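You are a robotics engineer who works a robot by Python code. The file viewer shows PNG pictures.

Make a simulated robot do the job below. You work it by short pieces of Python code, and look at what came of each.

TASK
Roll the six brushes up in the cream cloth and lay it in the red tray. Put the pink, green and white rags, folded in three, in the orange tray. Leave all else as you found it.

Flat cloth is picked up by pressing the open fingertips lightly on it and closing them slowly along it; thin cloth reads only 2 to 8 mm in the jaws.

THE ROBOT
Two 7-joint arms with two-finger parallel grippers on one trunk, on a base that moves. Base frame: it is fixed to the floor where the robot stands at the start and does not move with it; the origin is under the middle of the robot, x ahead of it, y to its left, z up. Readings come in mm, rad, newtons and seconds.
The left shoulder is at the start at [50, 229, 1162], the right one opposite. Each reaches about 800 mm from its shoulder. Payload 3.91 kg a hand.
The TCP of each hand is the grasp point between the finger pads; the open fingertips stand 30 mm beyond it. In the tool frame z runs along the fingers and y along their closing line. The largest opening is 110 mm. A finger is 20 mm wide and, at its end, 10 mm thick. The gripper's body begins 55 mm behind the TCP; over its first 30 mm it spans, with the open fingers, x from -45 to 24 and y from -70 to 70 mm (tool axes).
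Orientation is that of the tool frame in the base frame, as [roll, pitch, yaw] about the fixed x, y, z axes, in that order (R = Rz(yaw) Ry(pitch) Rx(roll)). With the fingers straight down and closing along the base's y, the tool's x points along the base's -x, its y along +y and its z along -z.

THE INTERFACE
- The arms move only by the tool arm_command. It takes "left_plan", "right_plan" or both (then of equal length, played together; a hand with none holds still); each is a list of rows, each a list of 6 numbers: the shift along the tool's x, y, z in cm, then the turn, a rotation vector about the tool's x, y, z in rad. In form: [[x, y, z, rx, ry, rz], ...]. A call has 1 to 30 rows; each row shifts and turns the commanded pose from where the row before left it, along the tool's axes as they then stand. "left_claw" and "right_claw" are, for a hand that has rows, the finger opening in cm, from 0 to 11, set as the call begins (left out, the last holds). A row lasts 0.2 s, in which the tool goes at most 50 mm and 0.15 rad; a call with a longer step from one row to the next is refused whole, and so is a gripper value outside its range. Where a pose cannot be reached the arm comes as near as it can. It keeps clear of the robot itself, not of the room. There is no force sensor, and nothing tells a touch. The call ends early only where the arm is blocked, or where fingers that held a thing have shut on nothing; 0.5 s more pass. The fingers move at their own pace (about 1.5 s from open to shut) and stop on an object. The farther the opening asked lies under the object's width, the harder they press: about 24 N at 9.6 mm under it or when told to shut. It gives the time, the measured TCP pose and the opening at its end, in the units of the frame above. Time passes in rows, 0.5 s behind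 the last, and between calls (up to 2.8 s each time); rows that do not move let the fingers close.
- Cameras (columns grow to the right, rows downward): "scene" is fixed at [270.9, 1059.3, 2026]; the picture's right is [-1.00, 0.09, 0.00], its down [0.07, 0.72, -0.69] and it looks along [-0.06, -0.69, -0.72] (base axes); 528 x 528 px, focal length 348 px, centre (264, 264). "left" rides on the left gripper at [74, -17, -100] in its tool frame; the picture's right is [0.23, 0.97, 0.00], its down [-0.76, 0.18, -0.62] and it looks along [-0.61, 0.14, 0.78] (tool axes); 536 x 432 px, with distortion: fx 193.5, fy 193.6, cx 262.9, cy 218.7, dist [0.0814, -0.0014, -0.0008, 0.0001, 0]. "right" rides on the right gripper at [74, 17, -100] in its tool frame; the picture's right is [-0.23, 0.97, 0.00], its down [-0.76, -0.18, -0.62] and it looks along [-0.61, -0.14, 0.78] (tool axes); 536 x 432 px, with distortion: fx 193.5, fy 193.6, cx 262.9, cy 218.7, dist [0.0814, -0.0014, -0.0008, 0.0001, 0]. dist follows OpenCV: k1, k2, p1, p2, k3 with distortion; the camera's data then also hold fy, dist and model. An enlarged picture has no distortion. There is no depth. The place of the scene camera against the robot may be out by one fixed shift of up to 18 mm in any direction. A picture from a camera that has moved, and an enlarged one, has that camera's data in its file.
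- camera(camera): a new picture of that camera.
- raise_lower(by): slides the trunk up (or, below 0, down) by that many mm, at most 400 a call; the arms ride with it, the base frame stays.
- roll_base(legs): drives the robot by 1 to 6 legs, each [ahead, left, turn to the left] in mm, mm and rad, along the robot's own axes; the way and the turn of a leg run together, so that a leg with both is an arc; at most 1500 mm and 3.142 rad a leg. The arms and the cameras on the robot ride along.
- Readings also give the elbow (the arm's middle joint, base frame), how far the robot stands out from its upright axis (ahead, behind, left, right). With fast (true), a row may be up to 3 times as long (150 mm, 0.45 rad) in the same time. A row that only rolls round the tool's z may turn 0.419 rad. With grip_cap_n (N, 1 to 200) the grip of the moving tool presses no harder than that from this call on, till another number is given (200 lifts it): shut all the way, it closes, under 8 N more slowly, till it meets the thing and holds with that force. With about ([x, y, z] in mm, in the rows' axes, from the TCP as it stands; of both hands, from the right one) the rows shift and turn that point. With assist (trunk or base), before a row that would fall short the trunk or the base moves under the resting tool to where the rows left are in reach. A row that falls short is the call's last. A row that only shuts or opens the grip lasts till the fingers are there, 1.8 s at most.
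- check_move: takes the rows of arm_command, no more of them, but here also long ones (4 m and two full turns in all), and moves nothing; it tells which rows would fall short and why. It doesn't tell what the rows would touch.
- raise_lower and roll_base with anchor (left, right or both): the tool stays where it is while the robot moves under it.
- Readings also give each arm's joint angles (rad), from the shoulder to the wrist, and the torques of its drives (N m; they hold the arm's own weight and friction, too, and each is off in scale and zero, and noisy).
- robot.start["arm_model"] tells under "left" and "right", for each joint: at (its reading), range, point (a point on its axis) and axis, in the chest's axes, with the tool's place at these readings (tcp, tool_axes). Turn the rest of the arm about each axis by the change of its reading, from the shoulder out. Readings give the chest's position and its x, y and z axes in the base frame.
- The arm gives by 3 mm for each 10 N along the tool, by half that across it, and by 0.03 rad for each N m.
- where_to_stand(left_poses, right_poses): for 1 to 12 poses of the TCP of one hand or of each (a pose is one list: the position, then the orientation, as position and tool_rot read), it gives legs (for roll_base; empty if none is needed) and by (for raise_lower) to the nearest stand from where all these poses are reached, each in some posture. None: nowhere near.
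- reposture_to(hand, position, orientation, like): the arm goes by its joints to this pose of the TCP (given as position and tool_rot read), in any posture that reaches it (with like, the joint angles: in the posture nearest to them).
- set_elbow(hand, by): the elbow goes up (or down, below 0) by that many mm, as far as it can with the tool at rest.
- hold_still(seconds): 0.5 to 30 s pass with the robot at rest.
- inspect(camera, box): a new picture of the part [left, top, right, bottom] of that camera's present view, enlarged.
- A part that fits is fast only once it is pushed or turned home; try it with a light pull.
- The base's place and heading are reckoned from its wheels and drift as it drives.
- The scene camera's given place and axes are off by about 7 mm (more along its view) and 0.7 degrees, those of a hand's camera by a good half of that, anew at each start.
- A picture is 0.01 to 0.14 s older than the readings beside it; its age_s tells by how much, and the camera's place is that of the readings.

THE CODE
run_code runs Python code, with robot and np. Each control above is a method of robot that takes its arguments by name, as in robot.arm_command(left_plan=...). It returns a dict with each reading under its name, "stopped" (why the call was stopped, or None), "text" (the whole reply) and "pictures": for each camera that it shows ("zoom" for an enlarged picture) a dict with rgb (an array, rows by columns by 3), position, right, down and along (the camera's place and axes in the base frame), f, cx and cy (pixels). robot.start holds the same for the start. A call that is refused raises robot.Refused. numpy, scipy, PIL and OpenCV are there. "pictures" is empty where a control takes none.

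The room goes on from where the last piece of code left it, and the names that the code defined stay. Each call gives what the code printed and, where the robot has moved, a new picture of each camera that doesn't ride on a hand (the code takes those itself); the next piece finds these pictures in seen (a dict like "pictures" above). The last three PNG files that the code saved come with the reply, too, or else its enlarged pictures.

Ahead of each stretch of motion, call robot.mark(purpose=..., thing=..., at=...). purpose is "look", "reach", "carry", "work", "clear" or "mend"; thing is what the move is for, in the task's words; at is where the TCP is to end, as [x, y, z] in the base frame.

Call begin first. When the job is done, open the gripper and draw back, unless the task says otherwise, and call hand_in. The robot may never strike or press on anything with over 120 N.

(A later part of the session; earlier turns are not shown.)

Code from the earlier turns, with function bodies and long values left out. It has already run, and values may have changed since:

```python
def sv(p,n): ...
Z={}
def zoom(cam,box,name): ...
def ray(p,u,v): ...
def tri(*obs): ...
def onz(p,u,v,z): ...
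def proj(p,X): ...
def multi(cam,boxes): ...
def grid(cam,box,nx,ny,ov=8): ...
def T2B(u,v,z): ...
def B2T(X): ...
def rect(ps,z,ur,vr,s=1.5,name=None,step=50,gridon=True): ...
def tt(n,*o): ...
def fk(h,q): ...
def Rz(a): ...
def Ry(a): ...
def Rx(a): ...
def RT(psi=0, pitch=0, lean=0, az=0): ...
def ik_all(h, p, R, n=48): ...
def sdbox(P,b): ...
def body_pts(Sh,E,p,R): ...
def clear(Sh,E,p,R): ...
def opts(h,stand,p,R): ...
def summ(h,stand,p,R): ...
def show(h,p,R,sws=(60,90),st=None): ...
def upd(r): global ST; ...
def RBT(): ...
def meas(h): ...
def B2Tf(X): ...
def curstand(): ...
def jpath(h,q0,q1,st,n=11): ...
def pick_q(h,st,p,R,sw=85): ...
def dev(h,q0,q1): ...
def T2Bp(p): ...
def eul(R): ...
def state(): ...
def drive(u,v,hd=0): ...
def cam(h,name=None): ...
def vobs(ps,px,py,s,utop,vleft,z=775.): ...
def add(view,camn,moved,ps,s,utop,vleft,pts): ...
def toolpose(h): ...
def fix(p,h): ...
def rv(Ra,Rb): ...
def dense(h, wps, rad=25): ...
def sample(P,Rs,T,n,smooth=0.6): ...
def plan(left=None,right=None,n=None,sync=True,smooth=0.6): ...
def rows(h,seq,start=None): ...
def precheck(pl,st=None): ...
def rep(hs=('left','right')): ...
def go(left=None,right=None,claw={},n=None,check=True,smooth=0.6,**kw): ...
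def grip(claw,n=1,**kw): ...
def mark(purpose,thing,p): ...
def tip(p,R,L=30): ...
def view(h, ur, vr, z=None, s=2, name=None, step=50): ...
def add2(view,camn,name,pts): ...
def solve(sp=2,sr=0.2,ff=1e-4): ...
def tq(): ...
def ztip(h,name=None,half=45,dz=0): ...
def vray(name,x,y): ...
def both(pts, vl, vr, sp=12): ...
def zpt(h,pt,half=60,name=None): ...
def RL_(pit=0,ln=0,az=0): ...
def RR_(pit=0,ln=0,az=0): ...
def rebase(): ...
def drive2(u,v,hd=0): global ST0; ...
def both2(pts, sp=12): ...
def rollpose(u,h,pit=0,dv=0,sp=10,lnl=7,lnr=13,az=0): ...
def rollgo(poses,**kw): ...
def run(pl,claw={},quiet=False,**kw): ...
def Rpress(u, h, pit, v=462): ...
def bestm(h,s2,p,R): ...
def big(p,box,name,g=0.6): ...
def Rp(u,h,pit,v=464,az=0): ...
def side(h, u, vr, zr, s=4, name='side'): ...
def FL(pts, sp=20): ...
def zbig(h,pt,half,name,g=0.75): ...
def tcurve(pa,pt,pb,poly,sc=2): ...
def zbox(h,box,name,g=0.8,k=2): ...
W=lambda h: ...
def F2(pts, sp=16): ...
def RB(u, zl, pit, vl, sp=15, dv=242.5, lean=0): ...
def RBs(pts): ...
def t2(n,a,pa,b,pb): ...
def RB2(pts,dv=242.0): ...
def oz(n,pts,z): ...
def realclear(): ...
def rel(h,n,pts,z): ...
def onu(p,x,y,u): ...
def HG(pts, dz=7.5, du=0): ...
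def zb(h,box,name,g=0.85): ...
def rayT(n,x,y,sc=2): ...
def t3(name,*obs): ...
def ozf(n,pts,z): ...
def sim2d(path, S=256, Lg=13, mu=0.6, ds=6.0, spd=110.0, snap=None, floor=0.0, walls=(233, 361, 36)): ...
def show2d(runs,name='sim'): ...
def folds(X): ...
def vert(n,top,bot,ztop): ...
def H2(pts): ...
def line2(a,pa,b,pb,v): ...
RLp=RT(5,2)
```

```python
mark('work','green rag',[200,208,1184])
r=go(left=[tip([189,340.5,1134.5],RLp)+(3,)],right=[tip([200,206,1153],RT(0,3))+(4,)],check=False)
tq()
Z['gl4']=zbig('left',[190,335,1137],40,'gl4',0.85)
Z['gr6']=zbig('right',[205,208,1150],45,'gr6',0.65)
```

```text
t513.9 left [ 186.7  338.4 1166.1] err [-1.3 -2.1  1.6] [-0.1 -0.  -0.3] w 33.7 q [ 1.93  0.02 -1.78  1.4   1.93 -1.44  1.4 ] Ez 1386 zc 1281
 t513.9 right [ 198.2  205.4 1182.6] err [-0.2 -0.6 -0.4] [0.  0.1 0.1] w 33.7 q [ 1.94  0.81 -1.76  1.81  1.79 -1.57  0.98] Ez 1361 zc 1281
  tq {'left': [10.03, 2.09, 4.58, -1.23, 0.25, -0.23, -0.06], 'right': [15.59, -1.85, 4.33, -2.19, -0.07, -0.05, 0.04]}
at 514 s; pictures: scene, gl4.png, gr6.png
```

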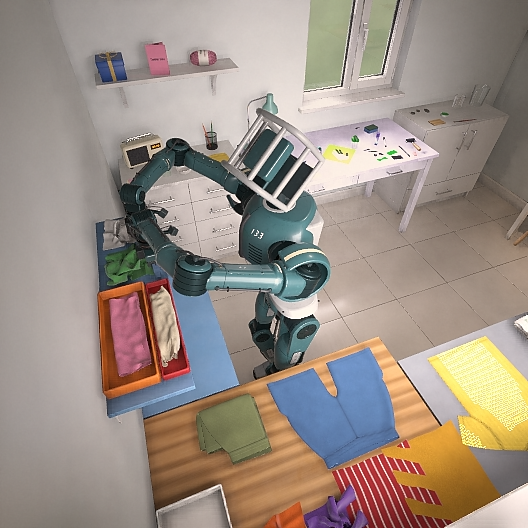

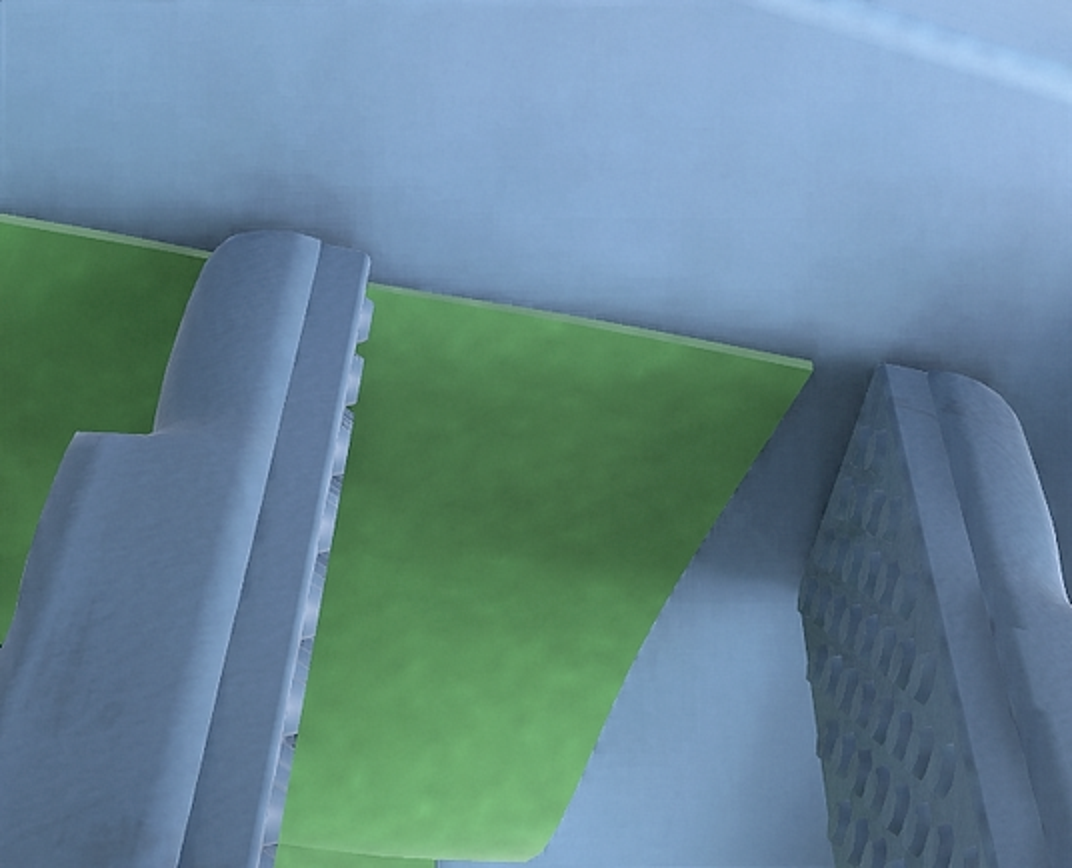

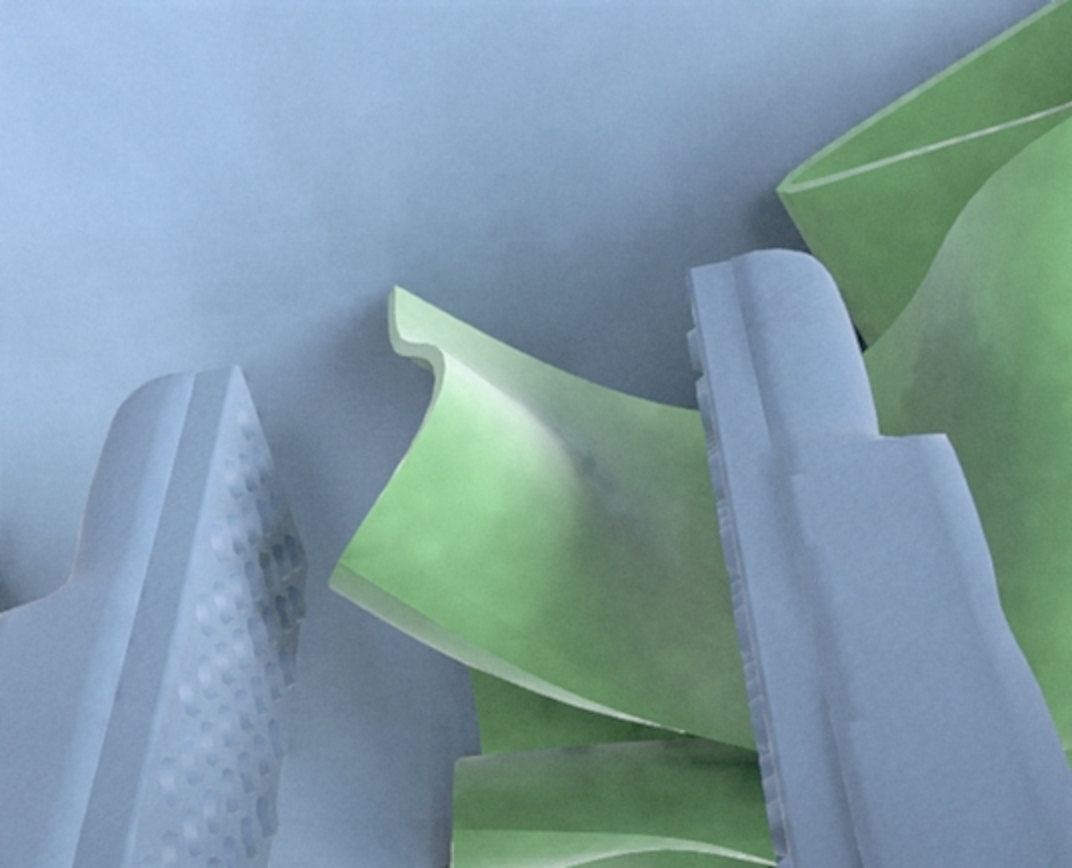

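```python
r=go(left=[tip([189.3,336.5,1134.8],RLp)],right=[tip([200,207,1153],RT(0,3))],claw={'left':0,'right':0},n=10,grip_cap_n=7,check=False)
if not r['stopped']: r=grip({'left':0,'right':0},n=1,grip_cap_n=200)
if not r['stopped'] and W('right')>1.2:
    r=go(right=[tip([200,196,1208],RT(0,10))+(14,)],check=False)
Z['gl4']=zbig('left',[190,335,1137],40,'gl4',0.85)
Z['gr6']=zbig('right',[205,208,1170],60,'gr6',0.65)
Z['gl5']=zbig('left',[200,225,1165],55,'gl5',0.75)
```

```text
t518.4 left [ 186.7  334.6 1166.3] err [-1.5 -1.9  1.5] [ 0.2  0.1 -0.1] w 2.7 q [ 1.92  0.01 -1.78  1.38  1.93 -1.45  1.4 ] Ez 1385 zc 1281
 t518.4 right [ 197.9  206.3 1183.2] err [-0.5 -0.7  0.2] [-0.1 -0.1  0.1] w 2.7 q [ 1.94  0.81 -1.75  1.82  1.79 -1.57  0.99] Ez 1360 zc 1281
 t518.9 left [ 186.7  334.7 1166.3] err [-1.5 -1.8  1.5] [ 0.2  0.2 -0.1] w 2.7 q [ 1.92  0.01 -1.78  1.38  1.93 -1.45  1.4 ] Ez 1385 zc 1281
 t518.9 right [ 197.5  206.5 1183.5] err [-1.  -0.5  0.5] [-0.1 -0.1  0.1] w 2.7 q [ 1.94  0.81 -1.75  1.82  1.79 -1.57  0.99] Ez 1361 zc 1281
 t520.9 right [ 194.7  195.5 1237.2] err [-0.1 -0.5 -0.3] [-0.3  0.2  0.1] w 2.7 q [ 2.03  0.85 -1.69  1.86  1.78 -1.62  0.99] Ez 1376 zc 1281
at 521 s; pictures: scene, gl4.png, gr6.png, gl5.png
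```

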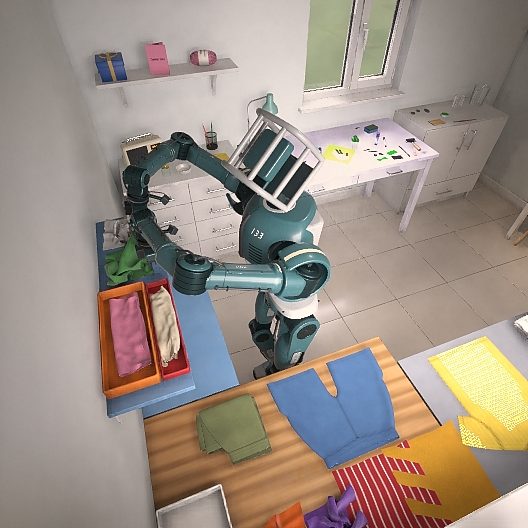

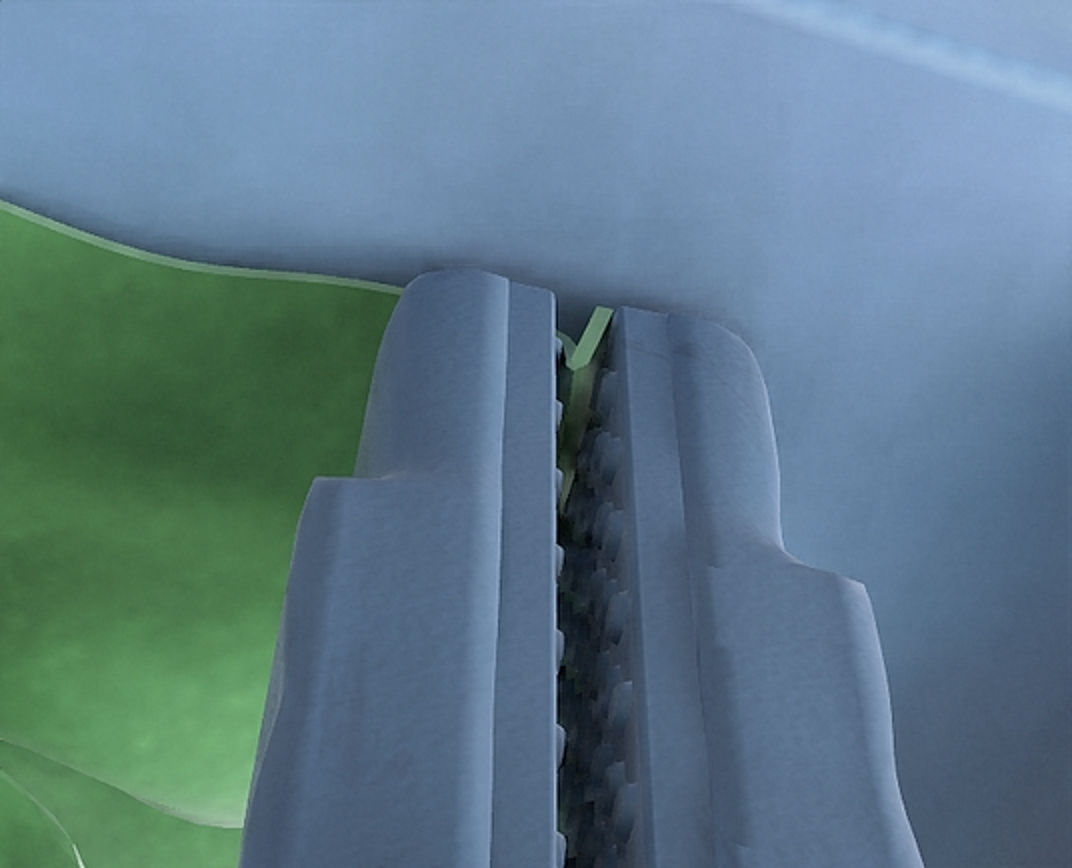

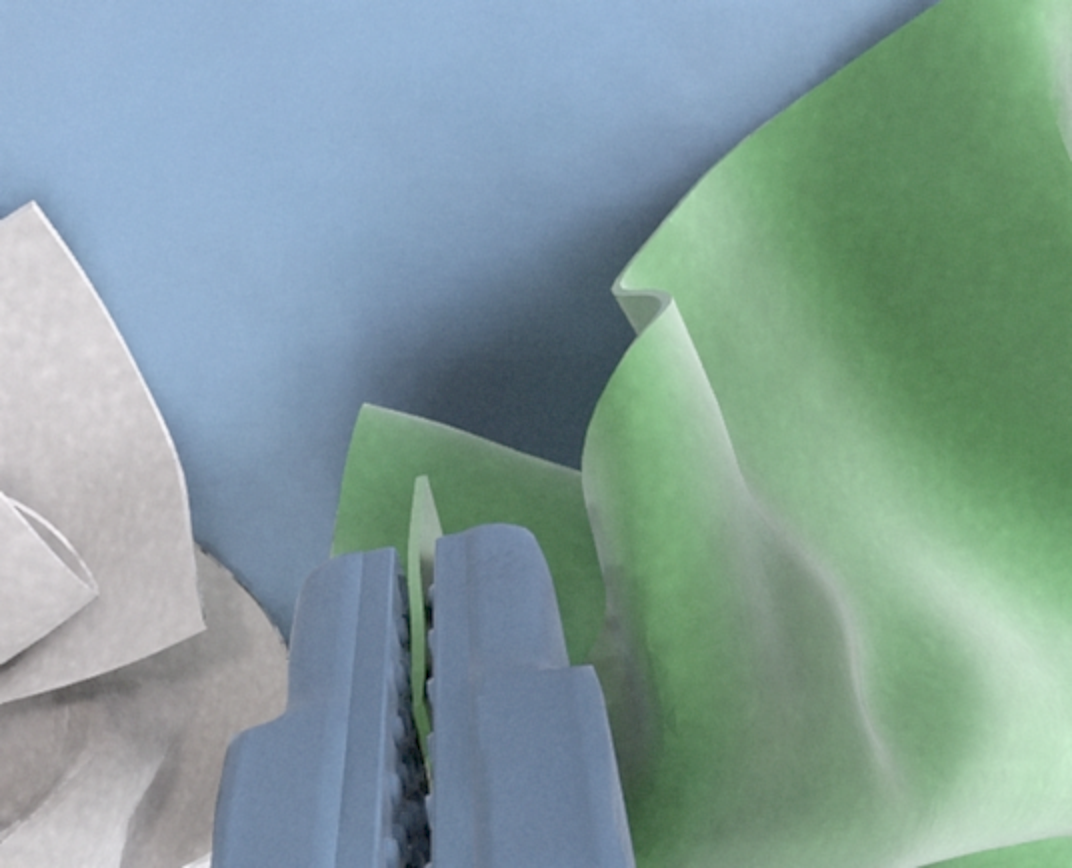

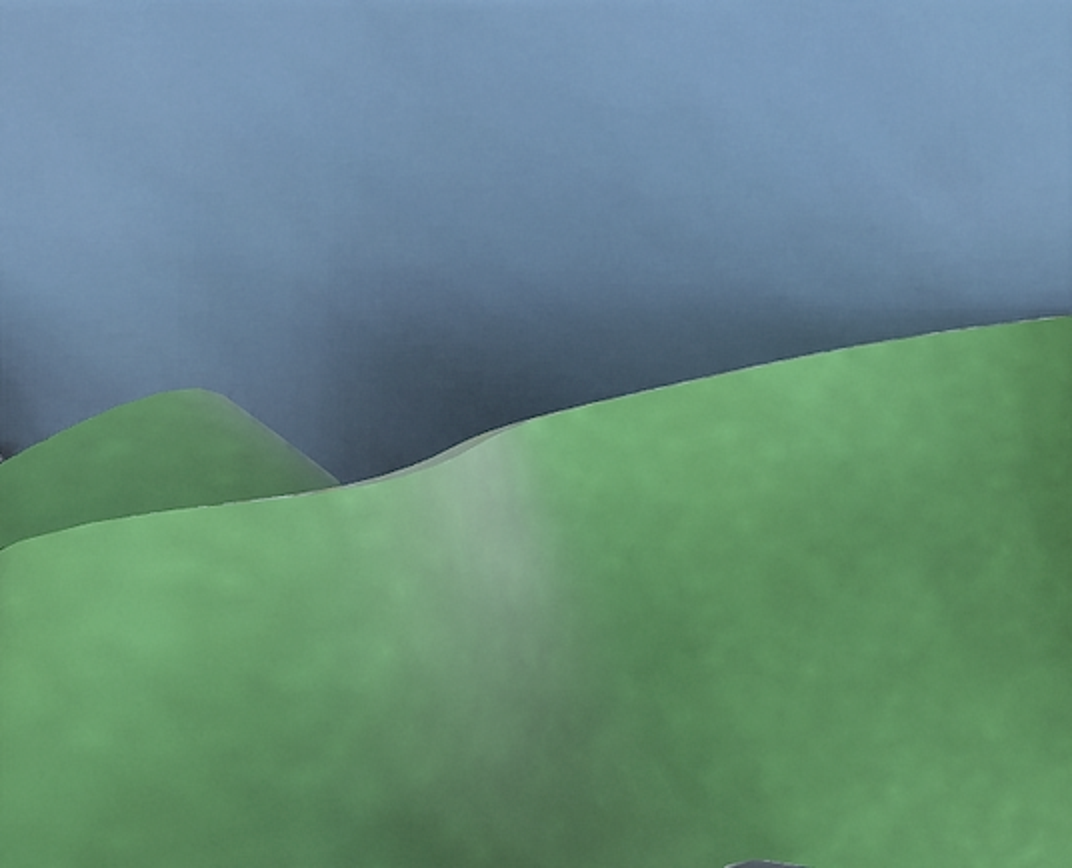

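```python
Z['gr7']=zbig('right',[200,202,1203],24,'gr7',0.6)
zb('left',[0,100,150,260],'gl6',0.75)
Z['gs2']=zbig('scene',[230,200,1180],25,'gs2',0.8)
```

```text
at 521 s; pictures: gr7.png, gl6.png, gs2.png
```

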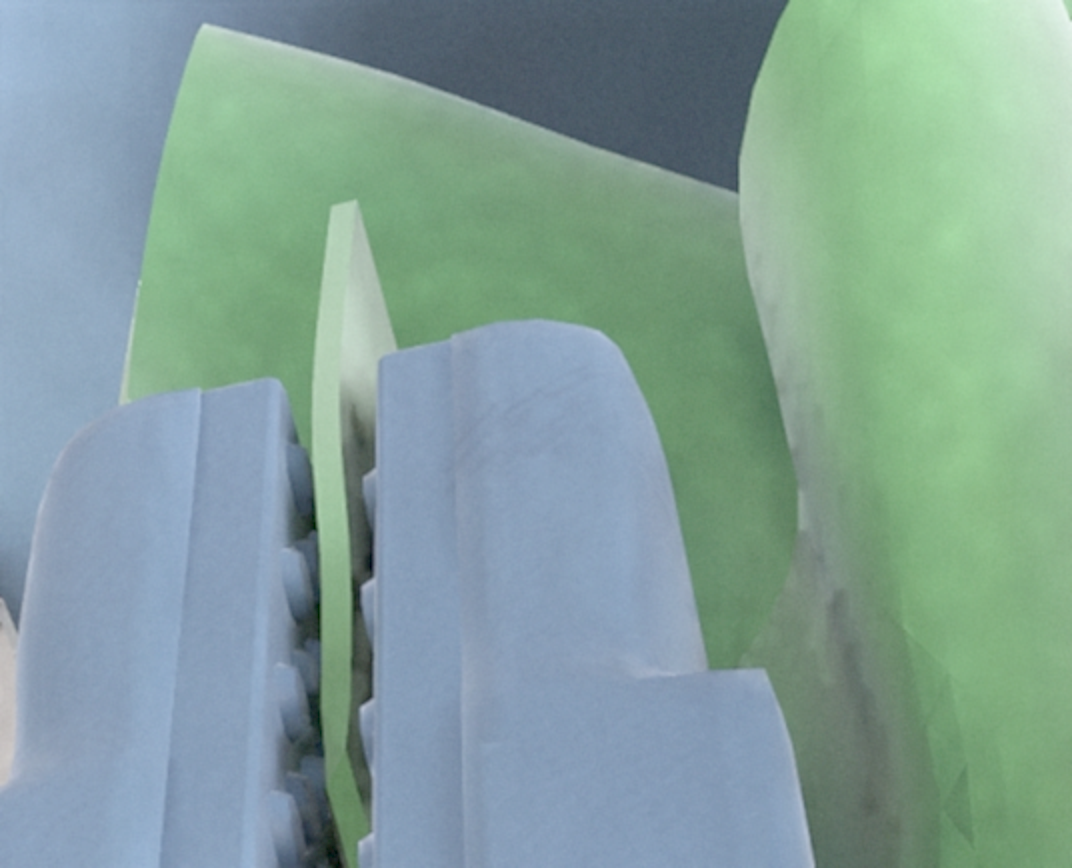

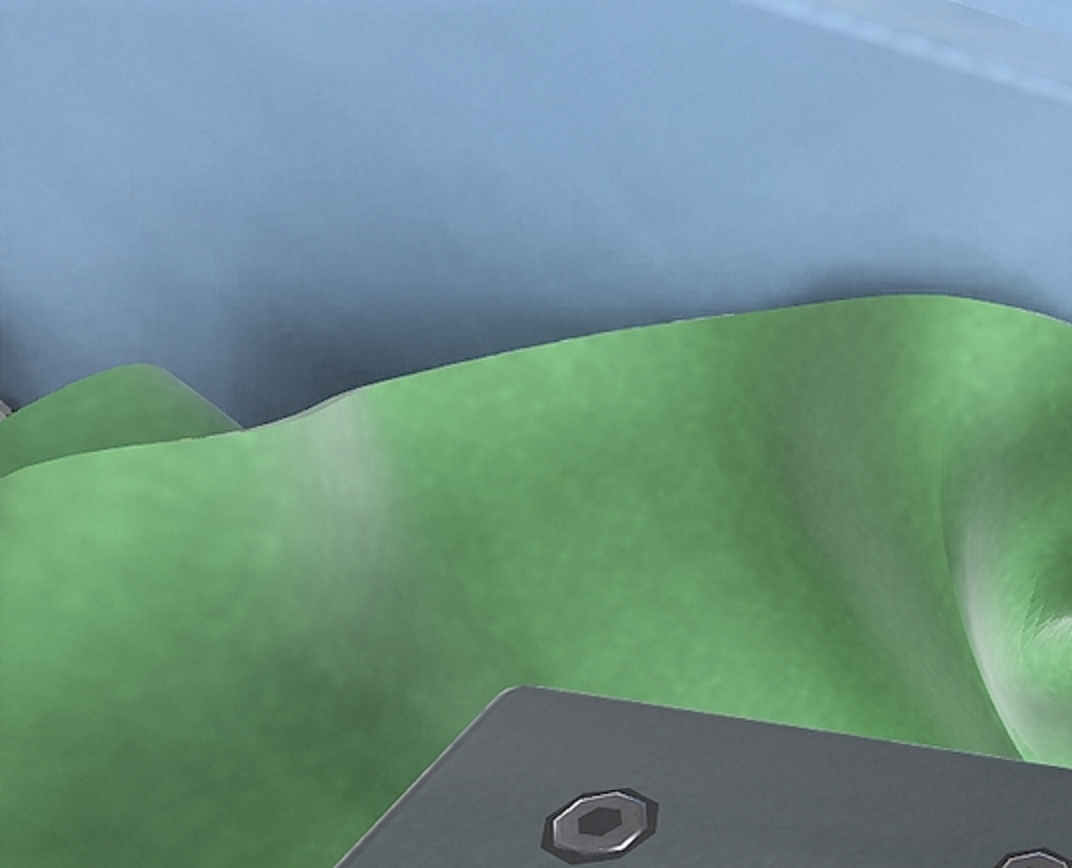

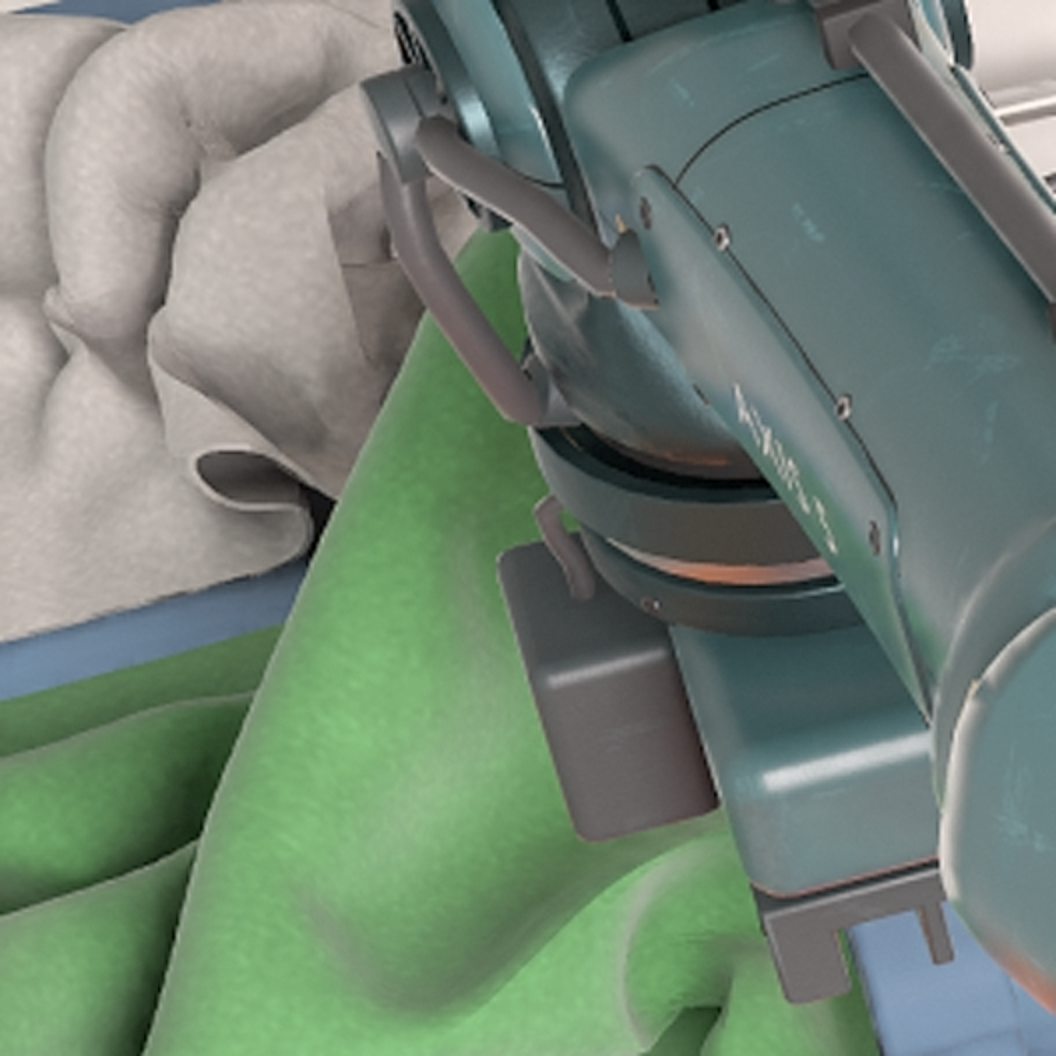

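```python
mark('work','green rag',[205,198,1170])
r=go(right=[tip([245,200,1250],RT(0,14))+(22,),tip([292,202,1240],RT(0,18))+(18,),tip([225,198,1165],RT(0,6))+(18,),tip([207,198,1145],RT(0,2))+(8,)],smooth=0.5)
Z['gr6']=zbig('right',[212,205,1145],55,'gr6',0.65)
```

```text
right 14 rows; min clearance (69, 'wall', 5, 95) min margin 0.37 end q [ 1.86  0.81 -1.68  1.78  1.76 -1.61  0.95]
 t524.1 right [ 205.3  197.4 1174.9] err [-0.7 -0.6 -0.1] [-0.5  0.1  0.3] w 2.7 q [ 1.91  0.81 -1.75  1.78  1.78 -1.58  0.94] Ez 1353 zc 1280
at 524 s; pictures: scene, gr6.png
```

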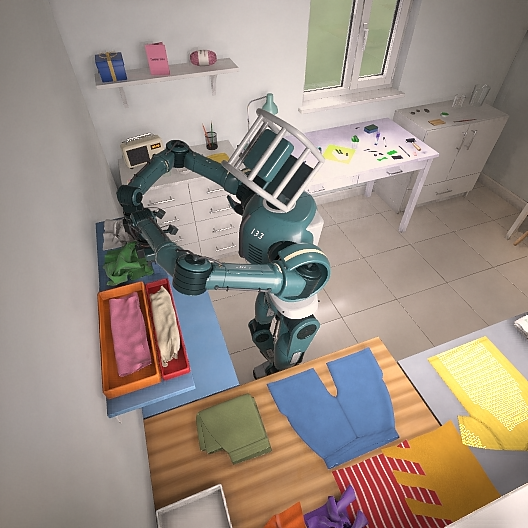

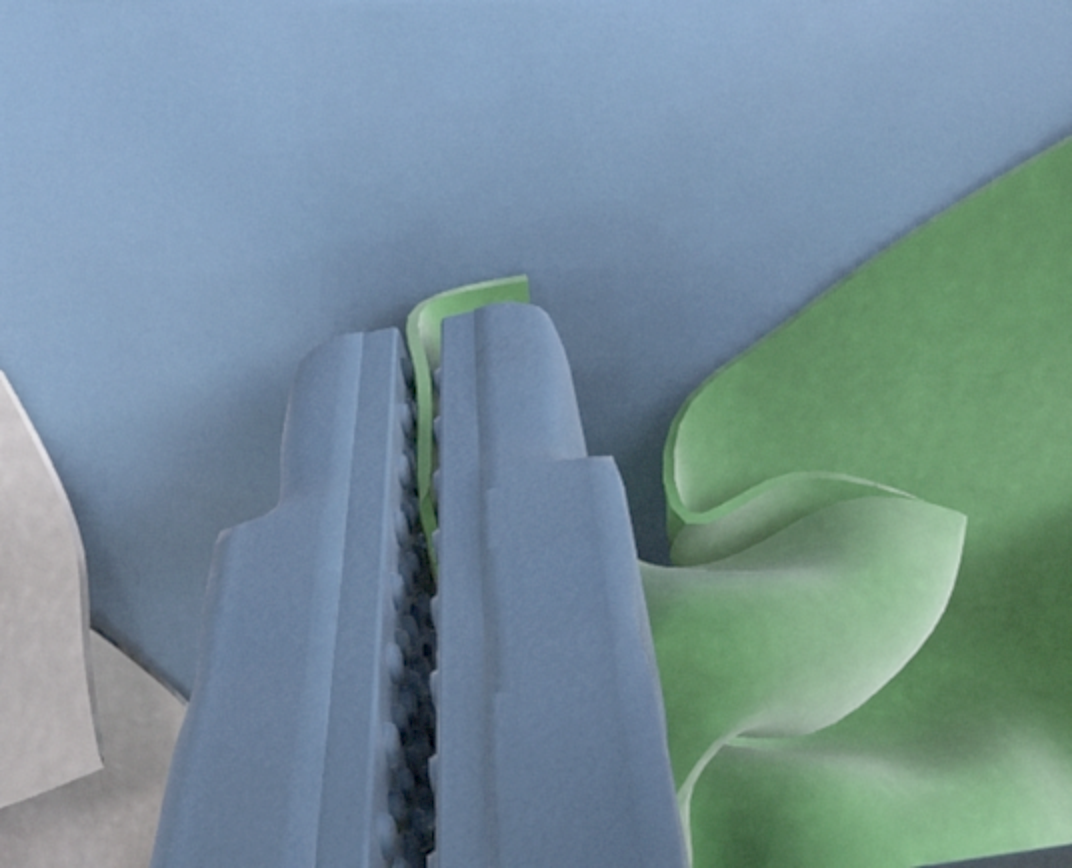

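```python
R75=RT(75,2)
r=go(right=[tip([192,194,1144],R75)+(25,),tip([190,194,1138.5],R75)+(4,)],smooth=0.2)
tq()
Z['gr6']=zbig('right',[195,205,1145],55,'gr6',0.65)
```

```text
right 12 rows; min clearance (77, 'shelf', 11, 95) min margin 0.40 end q [ 1.86  0.86 -1.69  1.86  1.75 -1.6  -0.32]
 t527.0 right [ 188.8  193.6 1170.5] err [-0.1 -0.4  2. ] [-0.1 -0.4 -0. ] w 2.7 q [ 1.85  0.86 -1.67  1.86  1.74 -1.61 -0.32] Ez 1339 zc 1281
  tq {'left': [10.41, 1.91, 4.37, -1.63, 0.08, -0.04, -0.04], 'right': [12.27, -1.88, 3.17, -0.9, -0.01, -0.04, 0.07]}
at 527 s; pictures: scene, gr6.png
```

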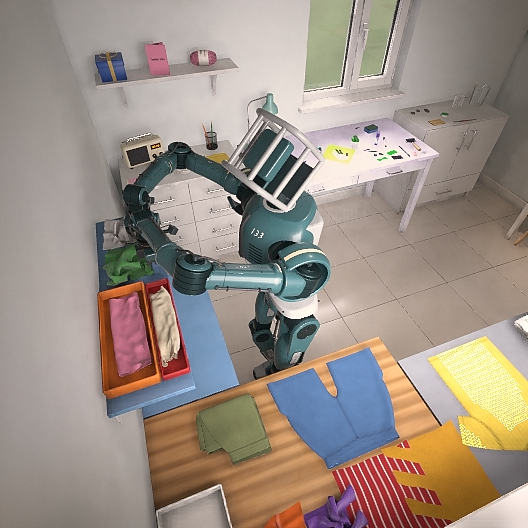

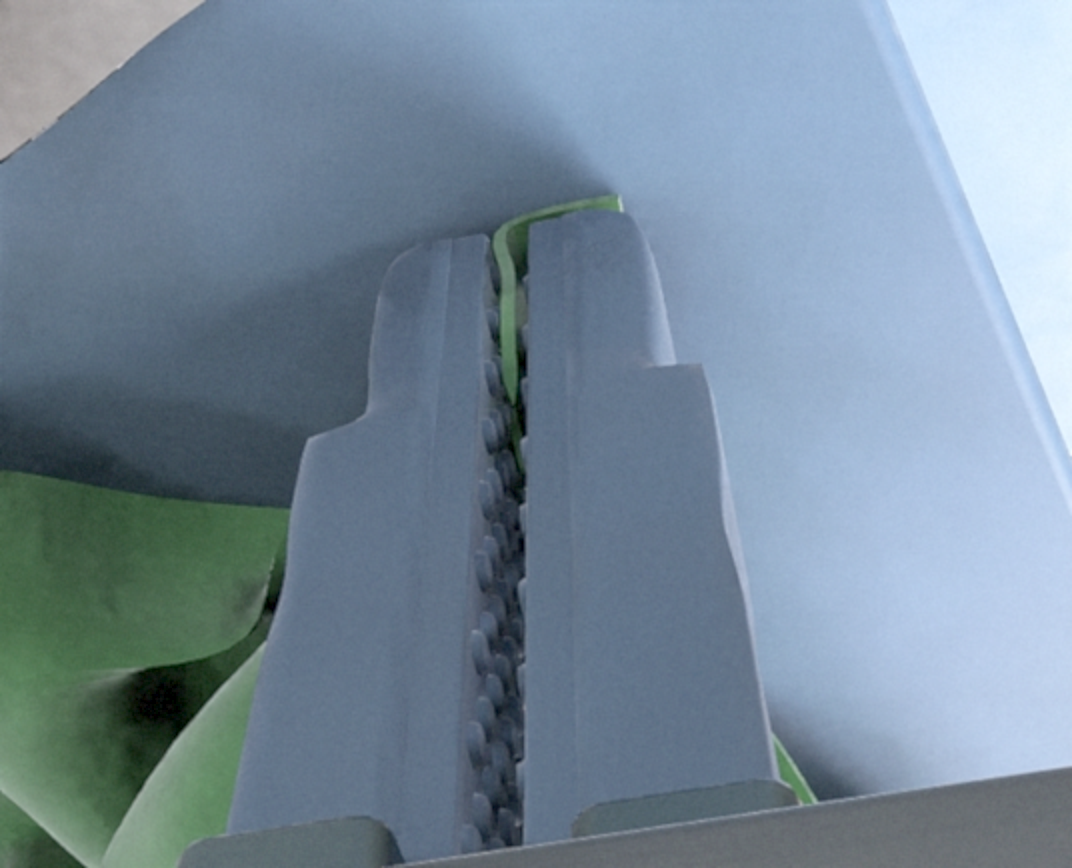

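```python
r=go(right=[tip([187,190,1138.8],R75)],claw={'right':40},n=4,check=False)
Z['gr6']=zbig('right',[195,205,1145],60,'gr6',0.65)
Z['gl5']=zbig('left',[195,225,1140],55,'gl5',0.75)
```

```text
t527.9 right [ 185.6  189.6 1170.1] err [-0.4 -0.4  1.3] [0.1 0.2 0.1] w 39.4 q [ 1.85  0.88 -1.67  1.87  1.75 -1.61 -0.33] Ez 1338 zc 1281
at 528 s; pictures: scene, gr6.png, gl5.png
```

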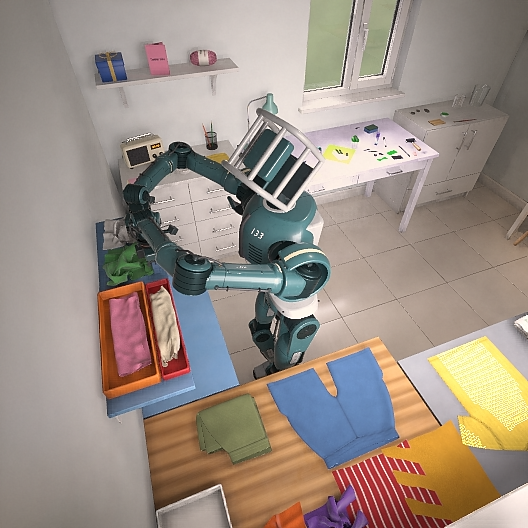

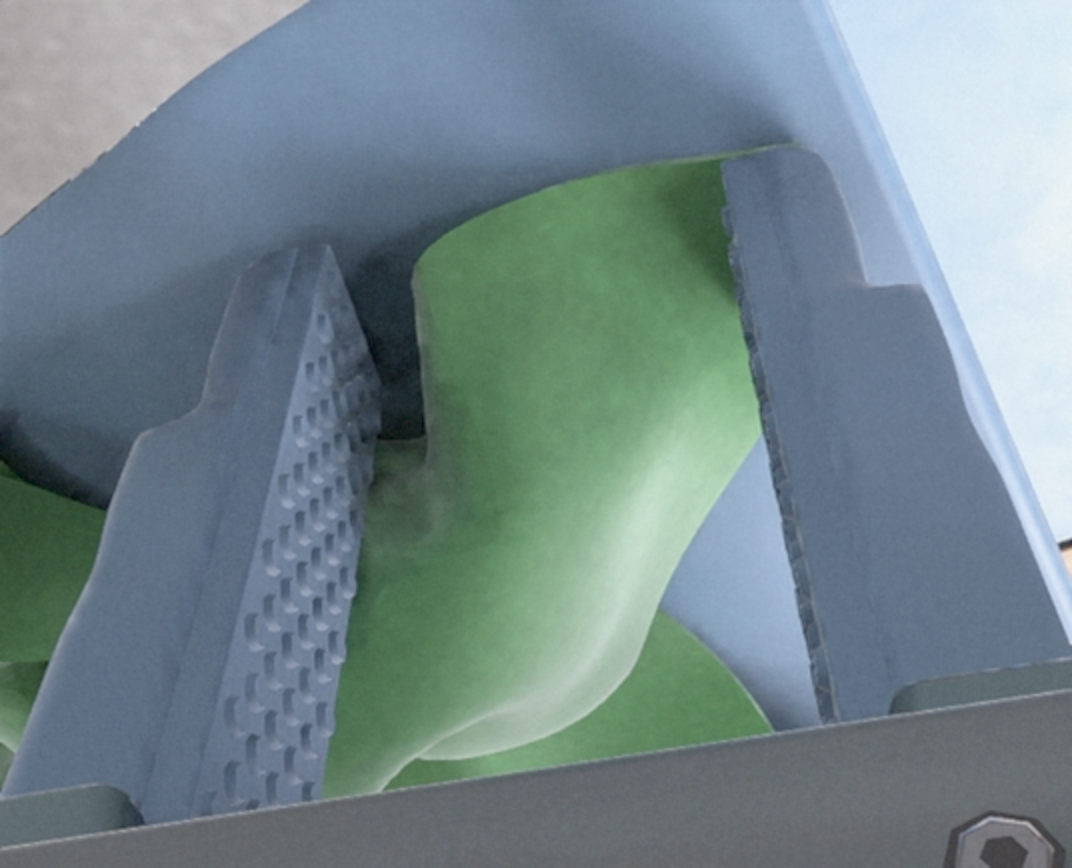

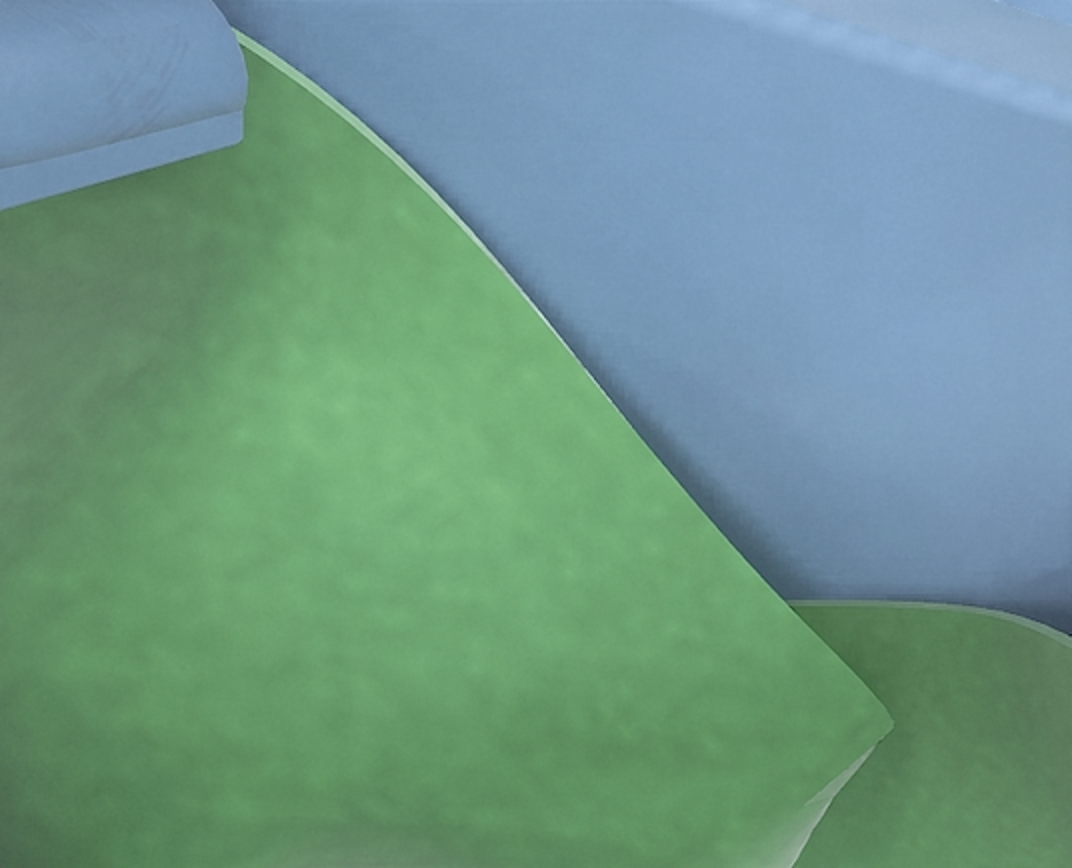

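```python
mark('reach','green rag',[170,197,1170])
r=go(right=[tip([186,190,1163],R75)+(16,),tip([160,192,1168],RT(-12,3))+(30,)],claw={'right':36},smooth=0.3)
Z['gr6']=zbig('right',[180,200,1145],50,'gr6',0.65)
Z['gl5']=zbig('left',[185,215,1140],55,'gl5',0.75)
```

```text
right 13 rows; min clearance (93, 'shelf', 0, 95) min margin 0.38 end q [ 1.96  0.91 -1.69  1.96  1.82 -1.63  1.25]
 t531.1 right [ 158.3  191.2 1197.9] err [-0.1 -0.8 -0.1] [-0.2  0.3  0.1] w 36.4 q [ 2.01  0.91 -1.75  1.96  1.84 -1.61  1.24] Ez 1364 zc 1280
at 531 s; pictures: scene, gr6.png, gl5.png
```

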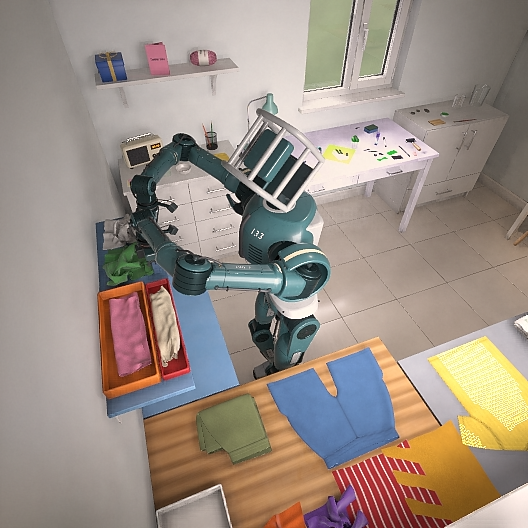

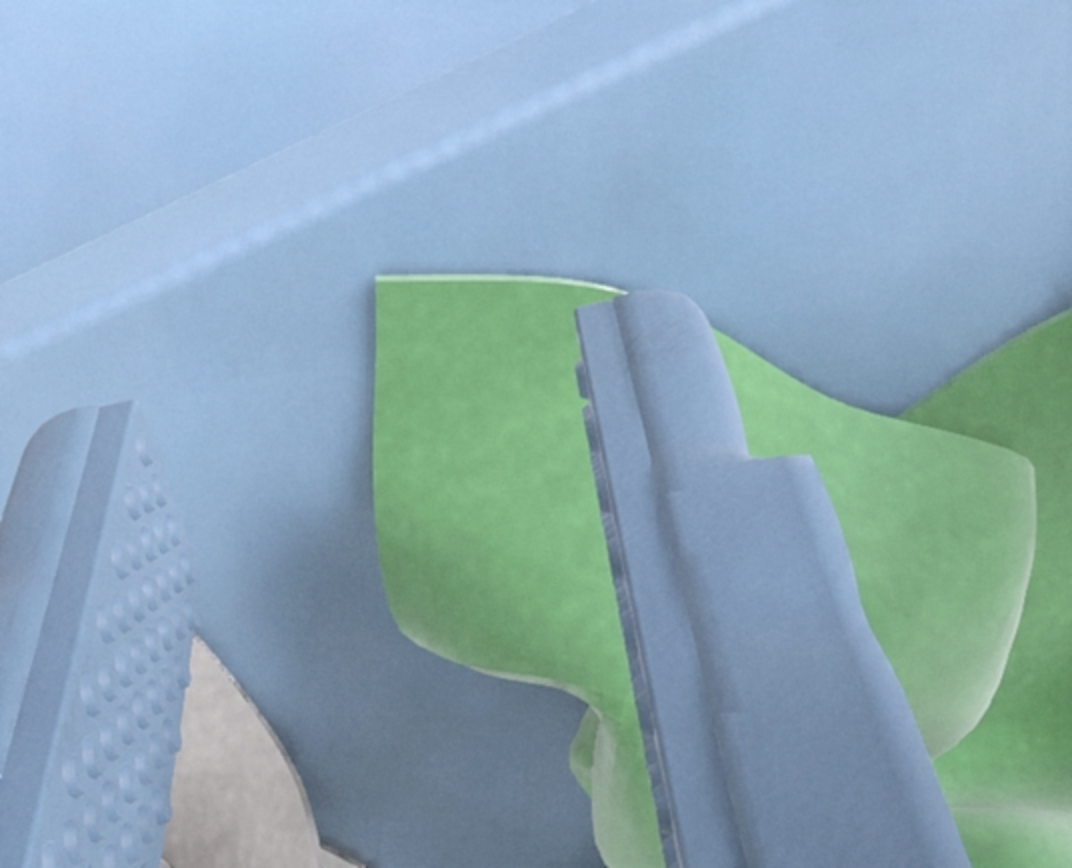

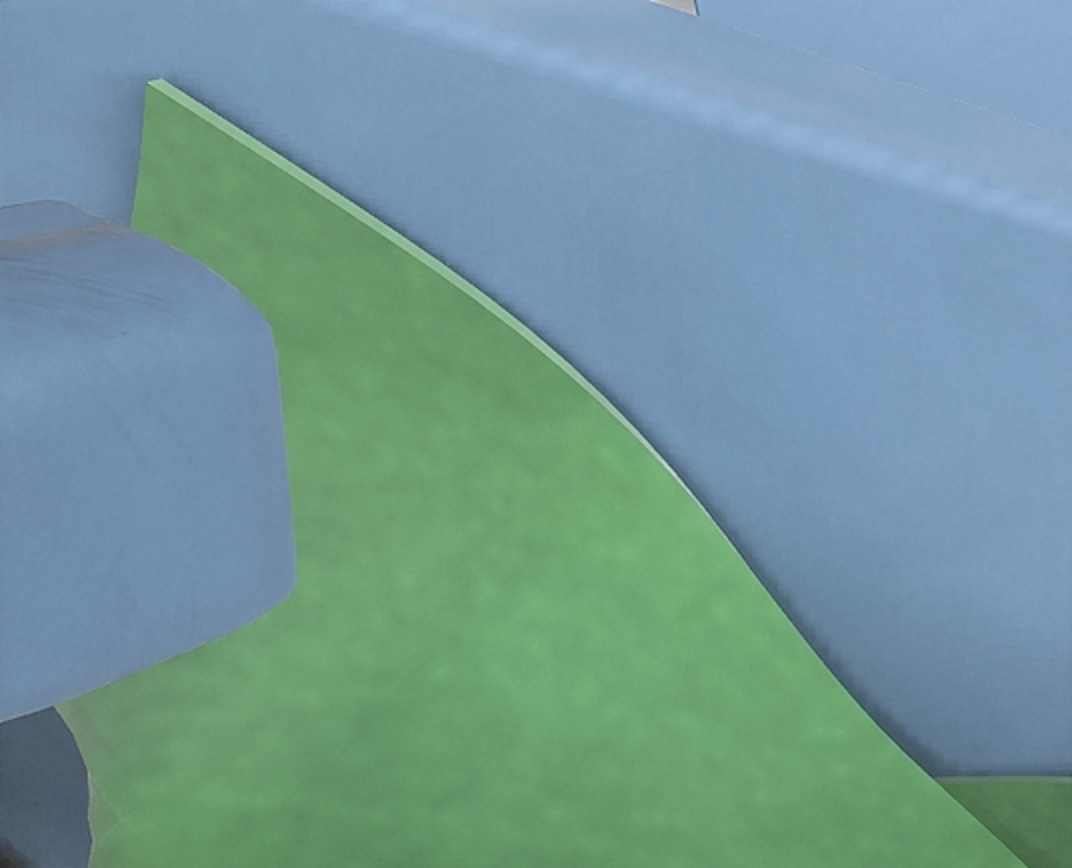

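```python
def corner_plan(h,n,c,a,z,gap=4,op=34,ov=18,psi=None):
    # c: corner pixel; a: pixel on the near edge about 30 mm inward
    P=[]
    for x,y in (c,a):
        o,d=rayT(n,x,y);P.append((o+d*(z-o[2])/d[2])[:2])
    s=1 if h=='right' else -1;e=(P[1]-P[0]);print('corner',P[0].round(1),'edge pt',P[1].round(1),'len %.0f'%np.linalg.norm(e));e/=np.linalg.norm(e)
    ang=np.degrees(np.arctan2(-s*e[0],s*e[1]));psi=ang if psi is None else psi;y=np.array([-np.sin(np.radians(psi)),np.cos(np.radians(psi))]);f=np.array([y[1],-y[0]])
    C=P[0]+s*y*(op/2-gap)+f*(ov-10);print('edge angle %.1f'%ang,'centre',C.round(1));return C,psi,s*y
C,psi,inw=corner_plan('right','gr6',(376,277),(620,293),1140.7,ov=19)
ozf('gr6',[(374,480)],1143)
RRp=RT(psi,2)
r=go(right=[tip([C[0]+0.3,C[1]+0.6,1147],RRp)+(14,),tip([C[0]+0.3,C[1]+0.6,1138.2],RRp)+(4,)],claw={'right':33},check=False,smooth=0.3)
Z['gr6']=zbig('right',[C[0],C[1],1143],40,'gr6',0.65)
```

```text
corner [158.2 191. ] edge pt [170.2 212.5] len 25
edge angle -29.3 centre [172.4 197.9]
gr6 (374, 480) [ 178.8  181.2 1143. ]
 t532.8 right [ 171.1  197.4 1168.7] err [-0.5 -1.1  0.5] [-0.3  0.2  0.3] w 33.3 q [ 1.95  0.87 -1.78  1.93  1.79 -1.55  1.53] Ez 1356 zc 1280
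at 533 s; pictures: scene, gr6.png
```

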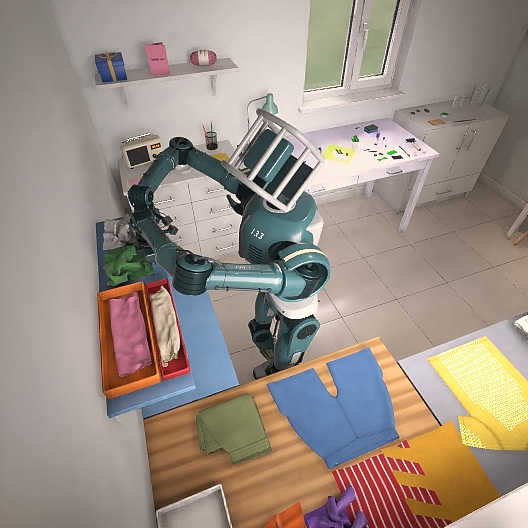

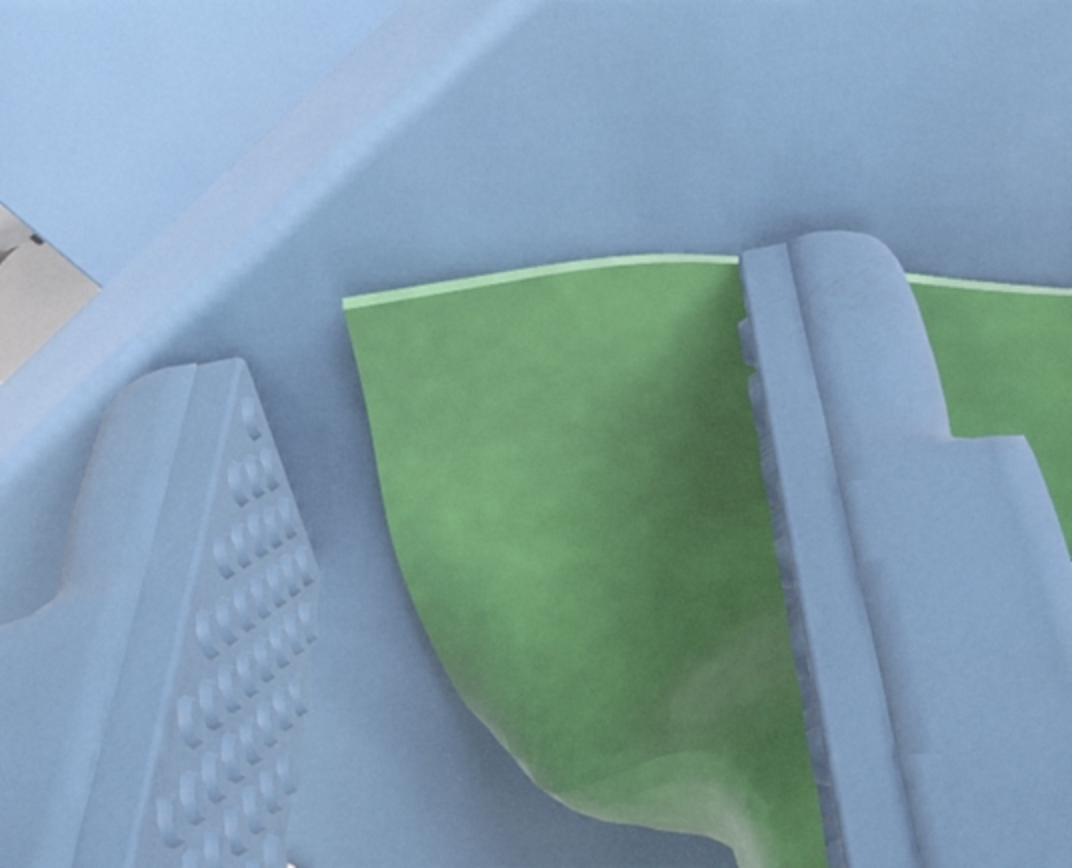

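```python
c2=C+inw*4
r=go(right=[tip([C[0]+0.3,C[1]+0.6,1136.7],RRp)+(0.8,),tip([c2[0]+0.3,c2[1]+0.6,1136.8],RRp)+(0.5,)],claw={'right':0},n=10,grip_cap_n=7,check=False)
if not r['stopped']: r=grip({'right':0},n=1,grip_cap_n=200)
Z['gr6']=zbig('right',[C[0],C[1],1146],35,'gr6',0.65)
```

```text
t536.7 right [ 172.6  200.4 1169. ] err [-1.  -1.7  2.2] [-0.2  0.1  0. ] w 3.1 q [ 1.97  0.86 -1.81  1.92  1.8  -1.53  1.54] Ez 1360 zc 1281
 t537.3 right [ 173.2  201.1 1169. ] err [-0.4 -0.9  2.2] [-0.1  0.   0. ] w 2.4 q [ 1.97  0.86 -1.81  1.92  1.8  -1.53  1.54] Ez 1360 zc 1281
at 537 s; pictures: scene, gr6.png
```

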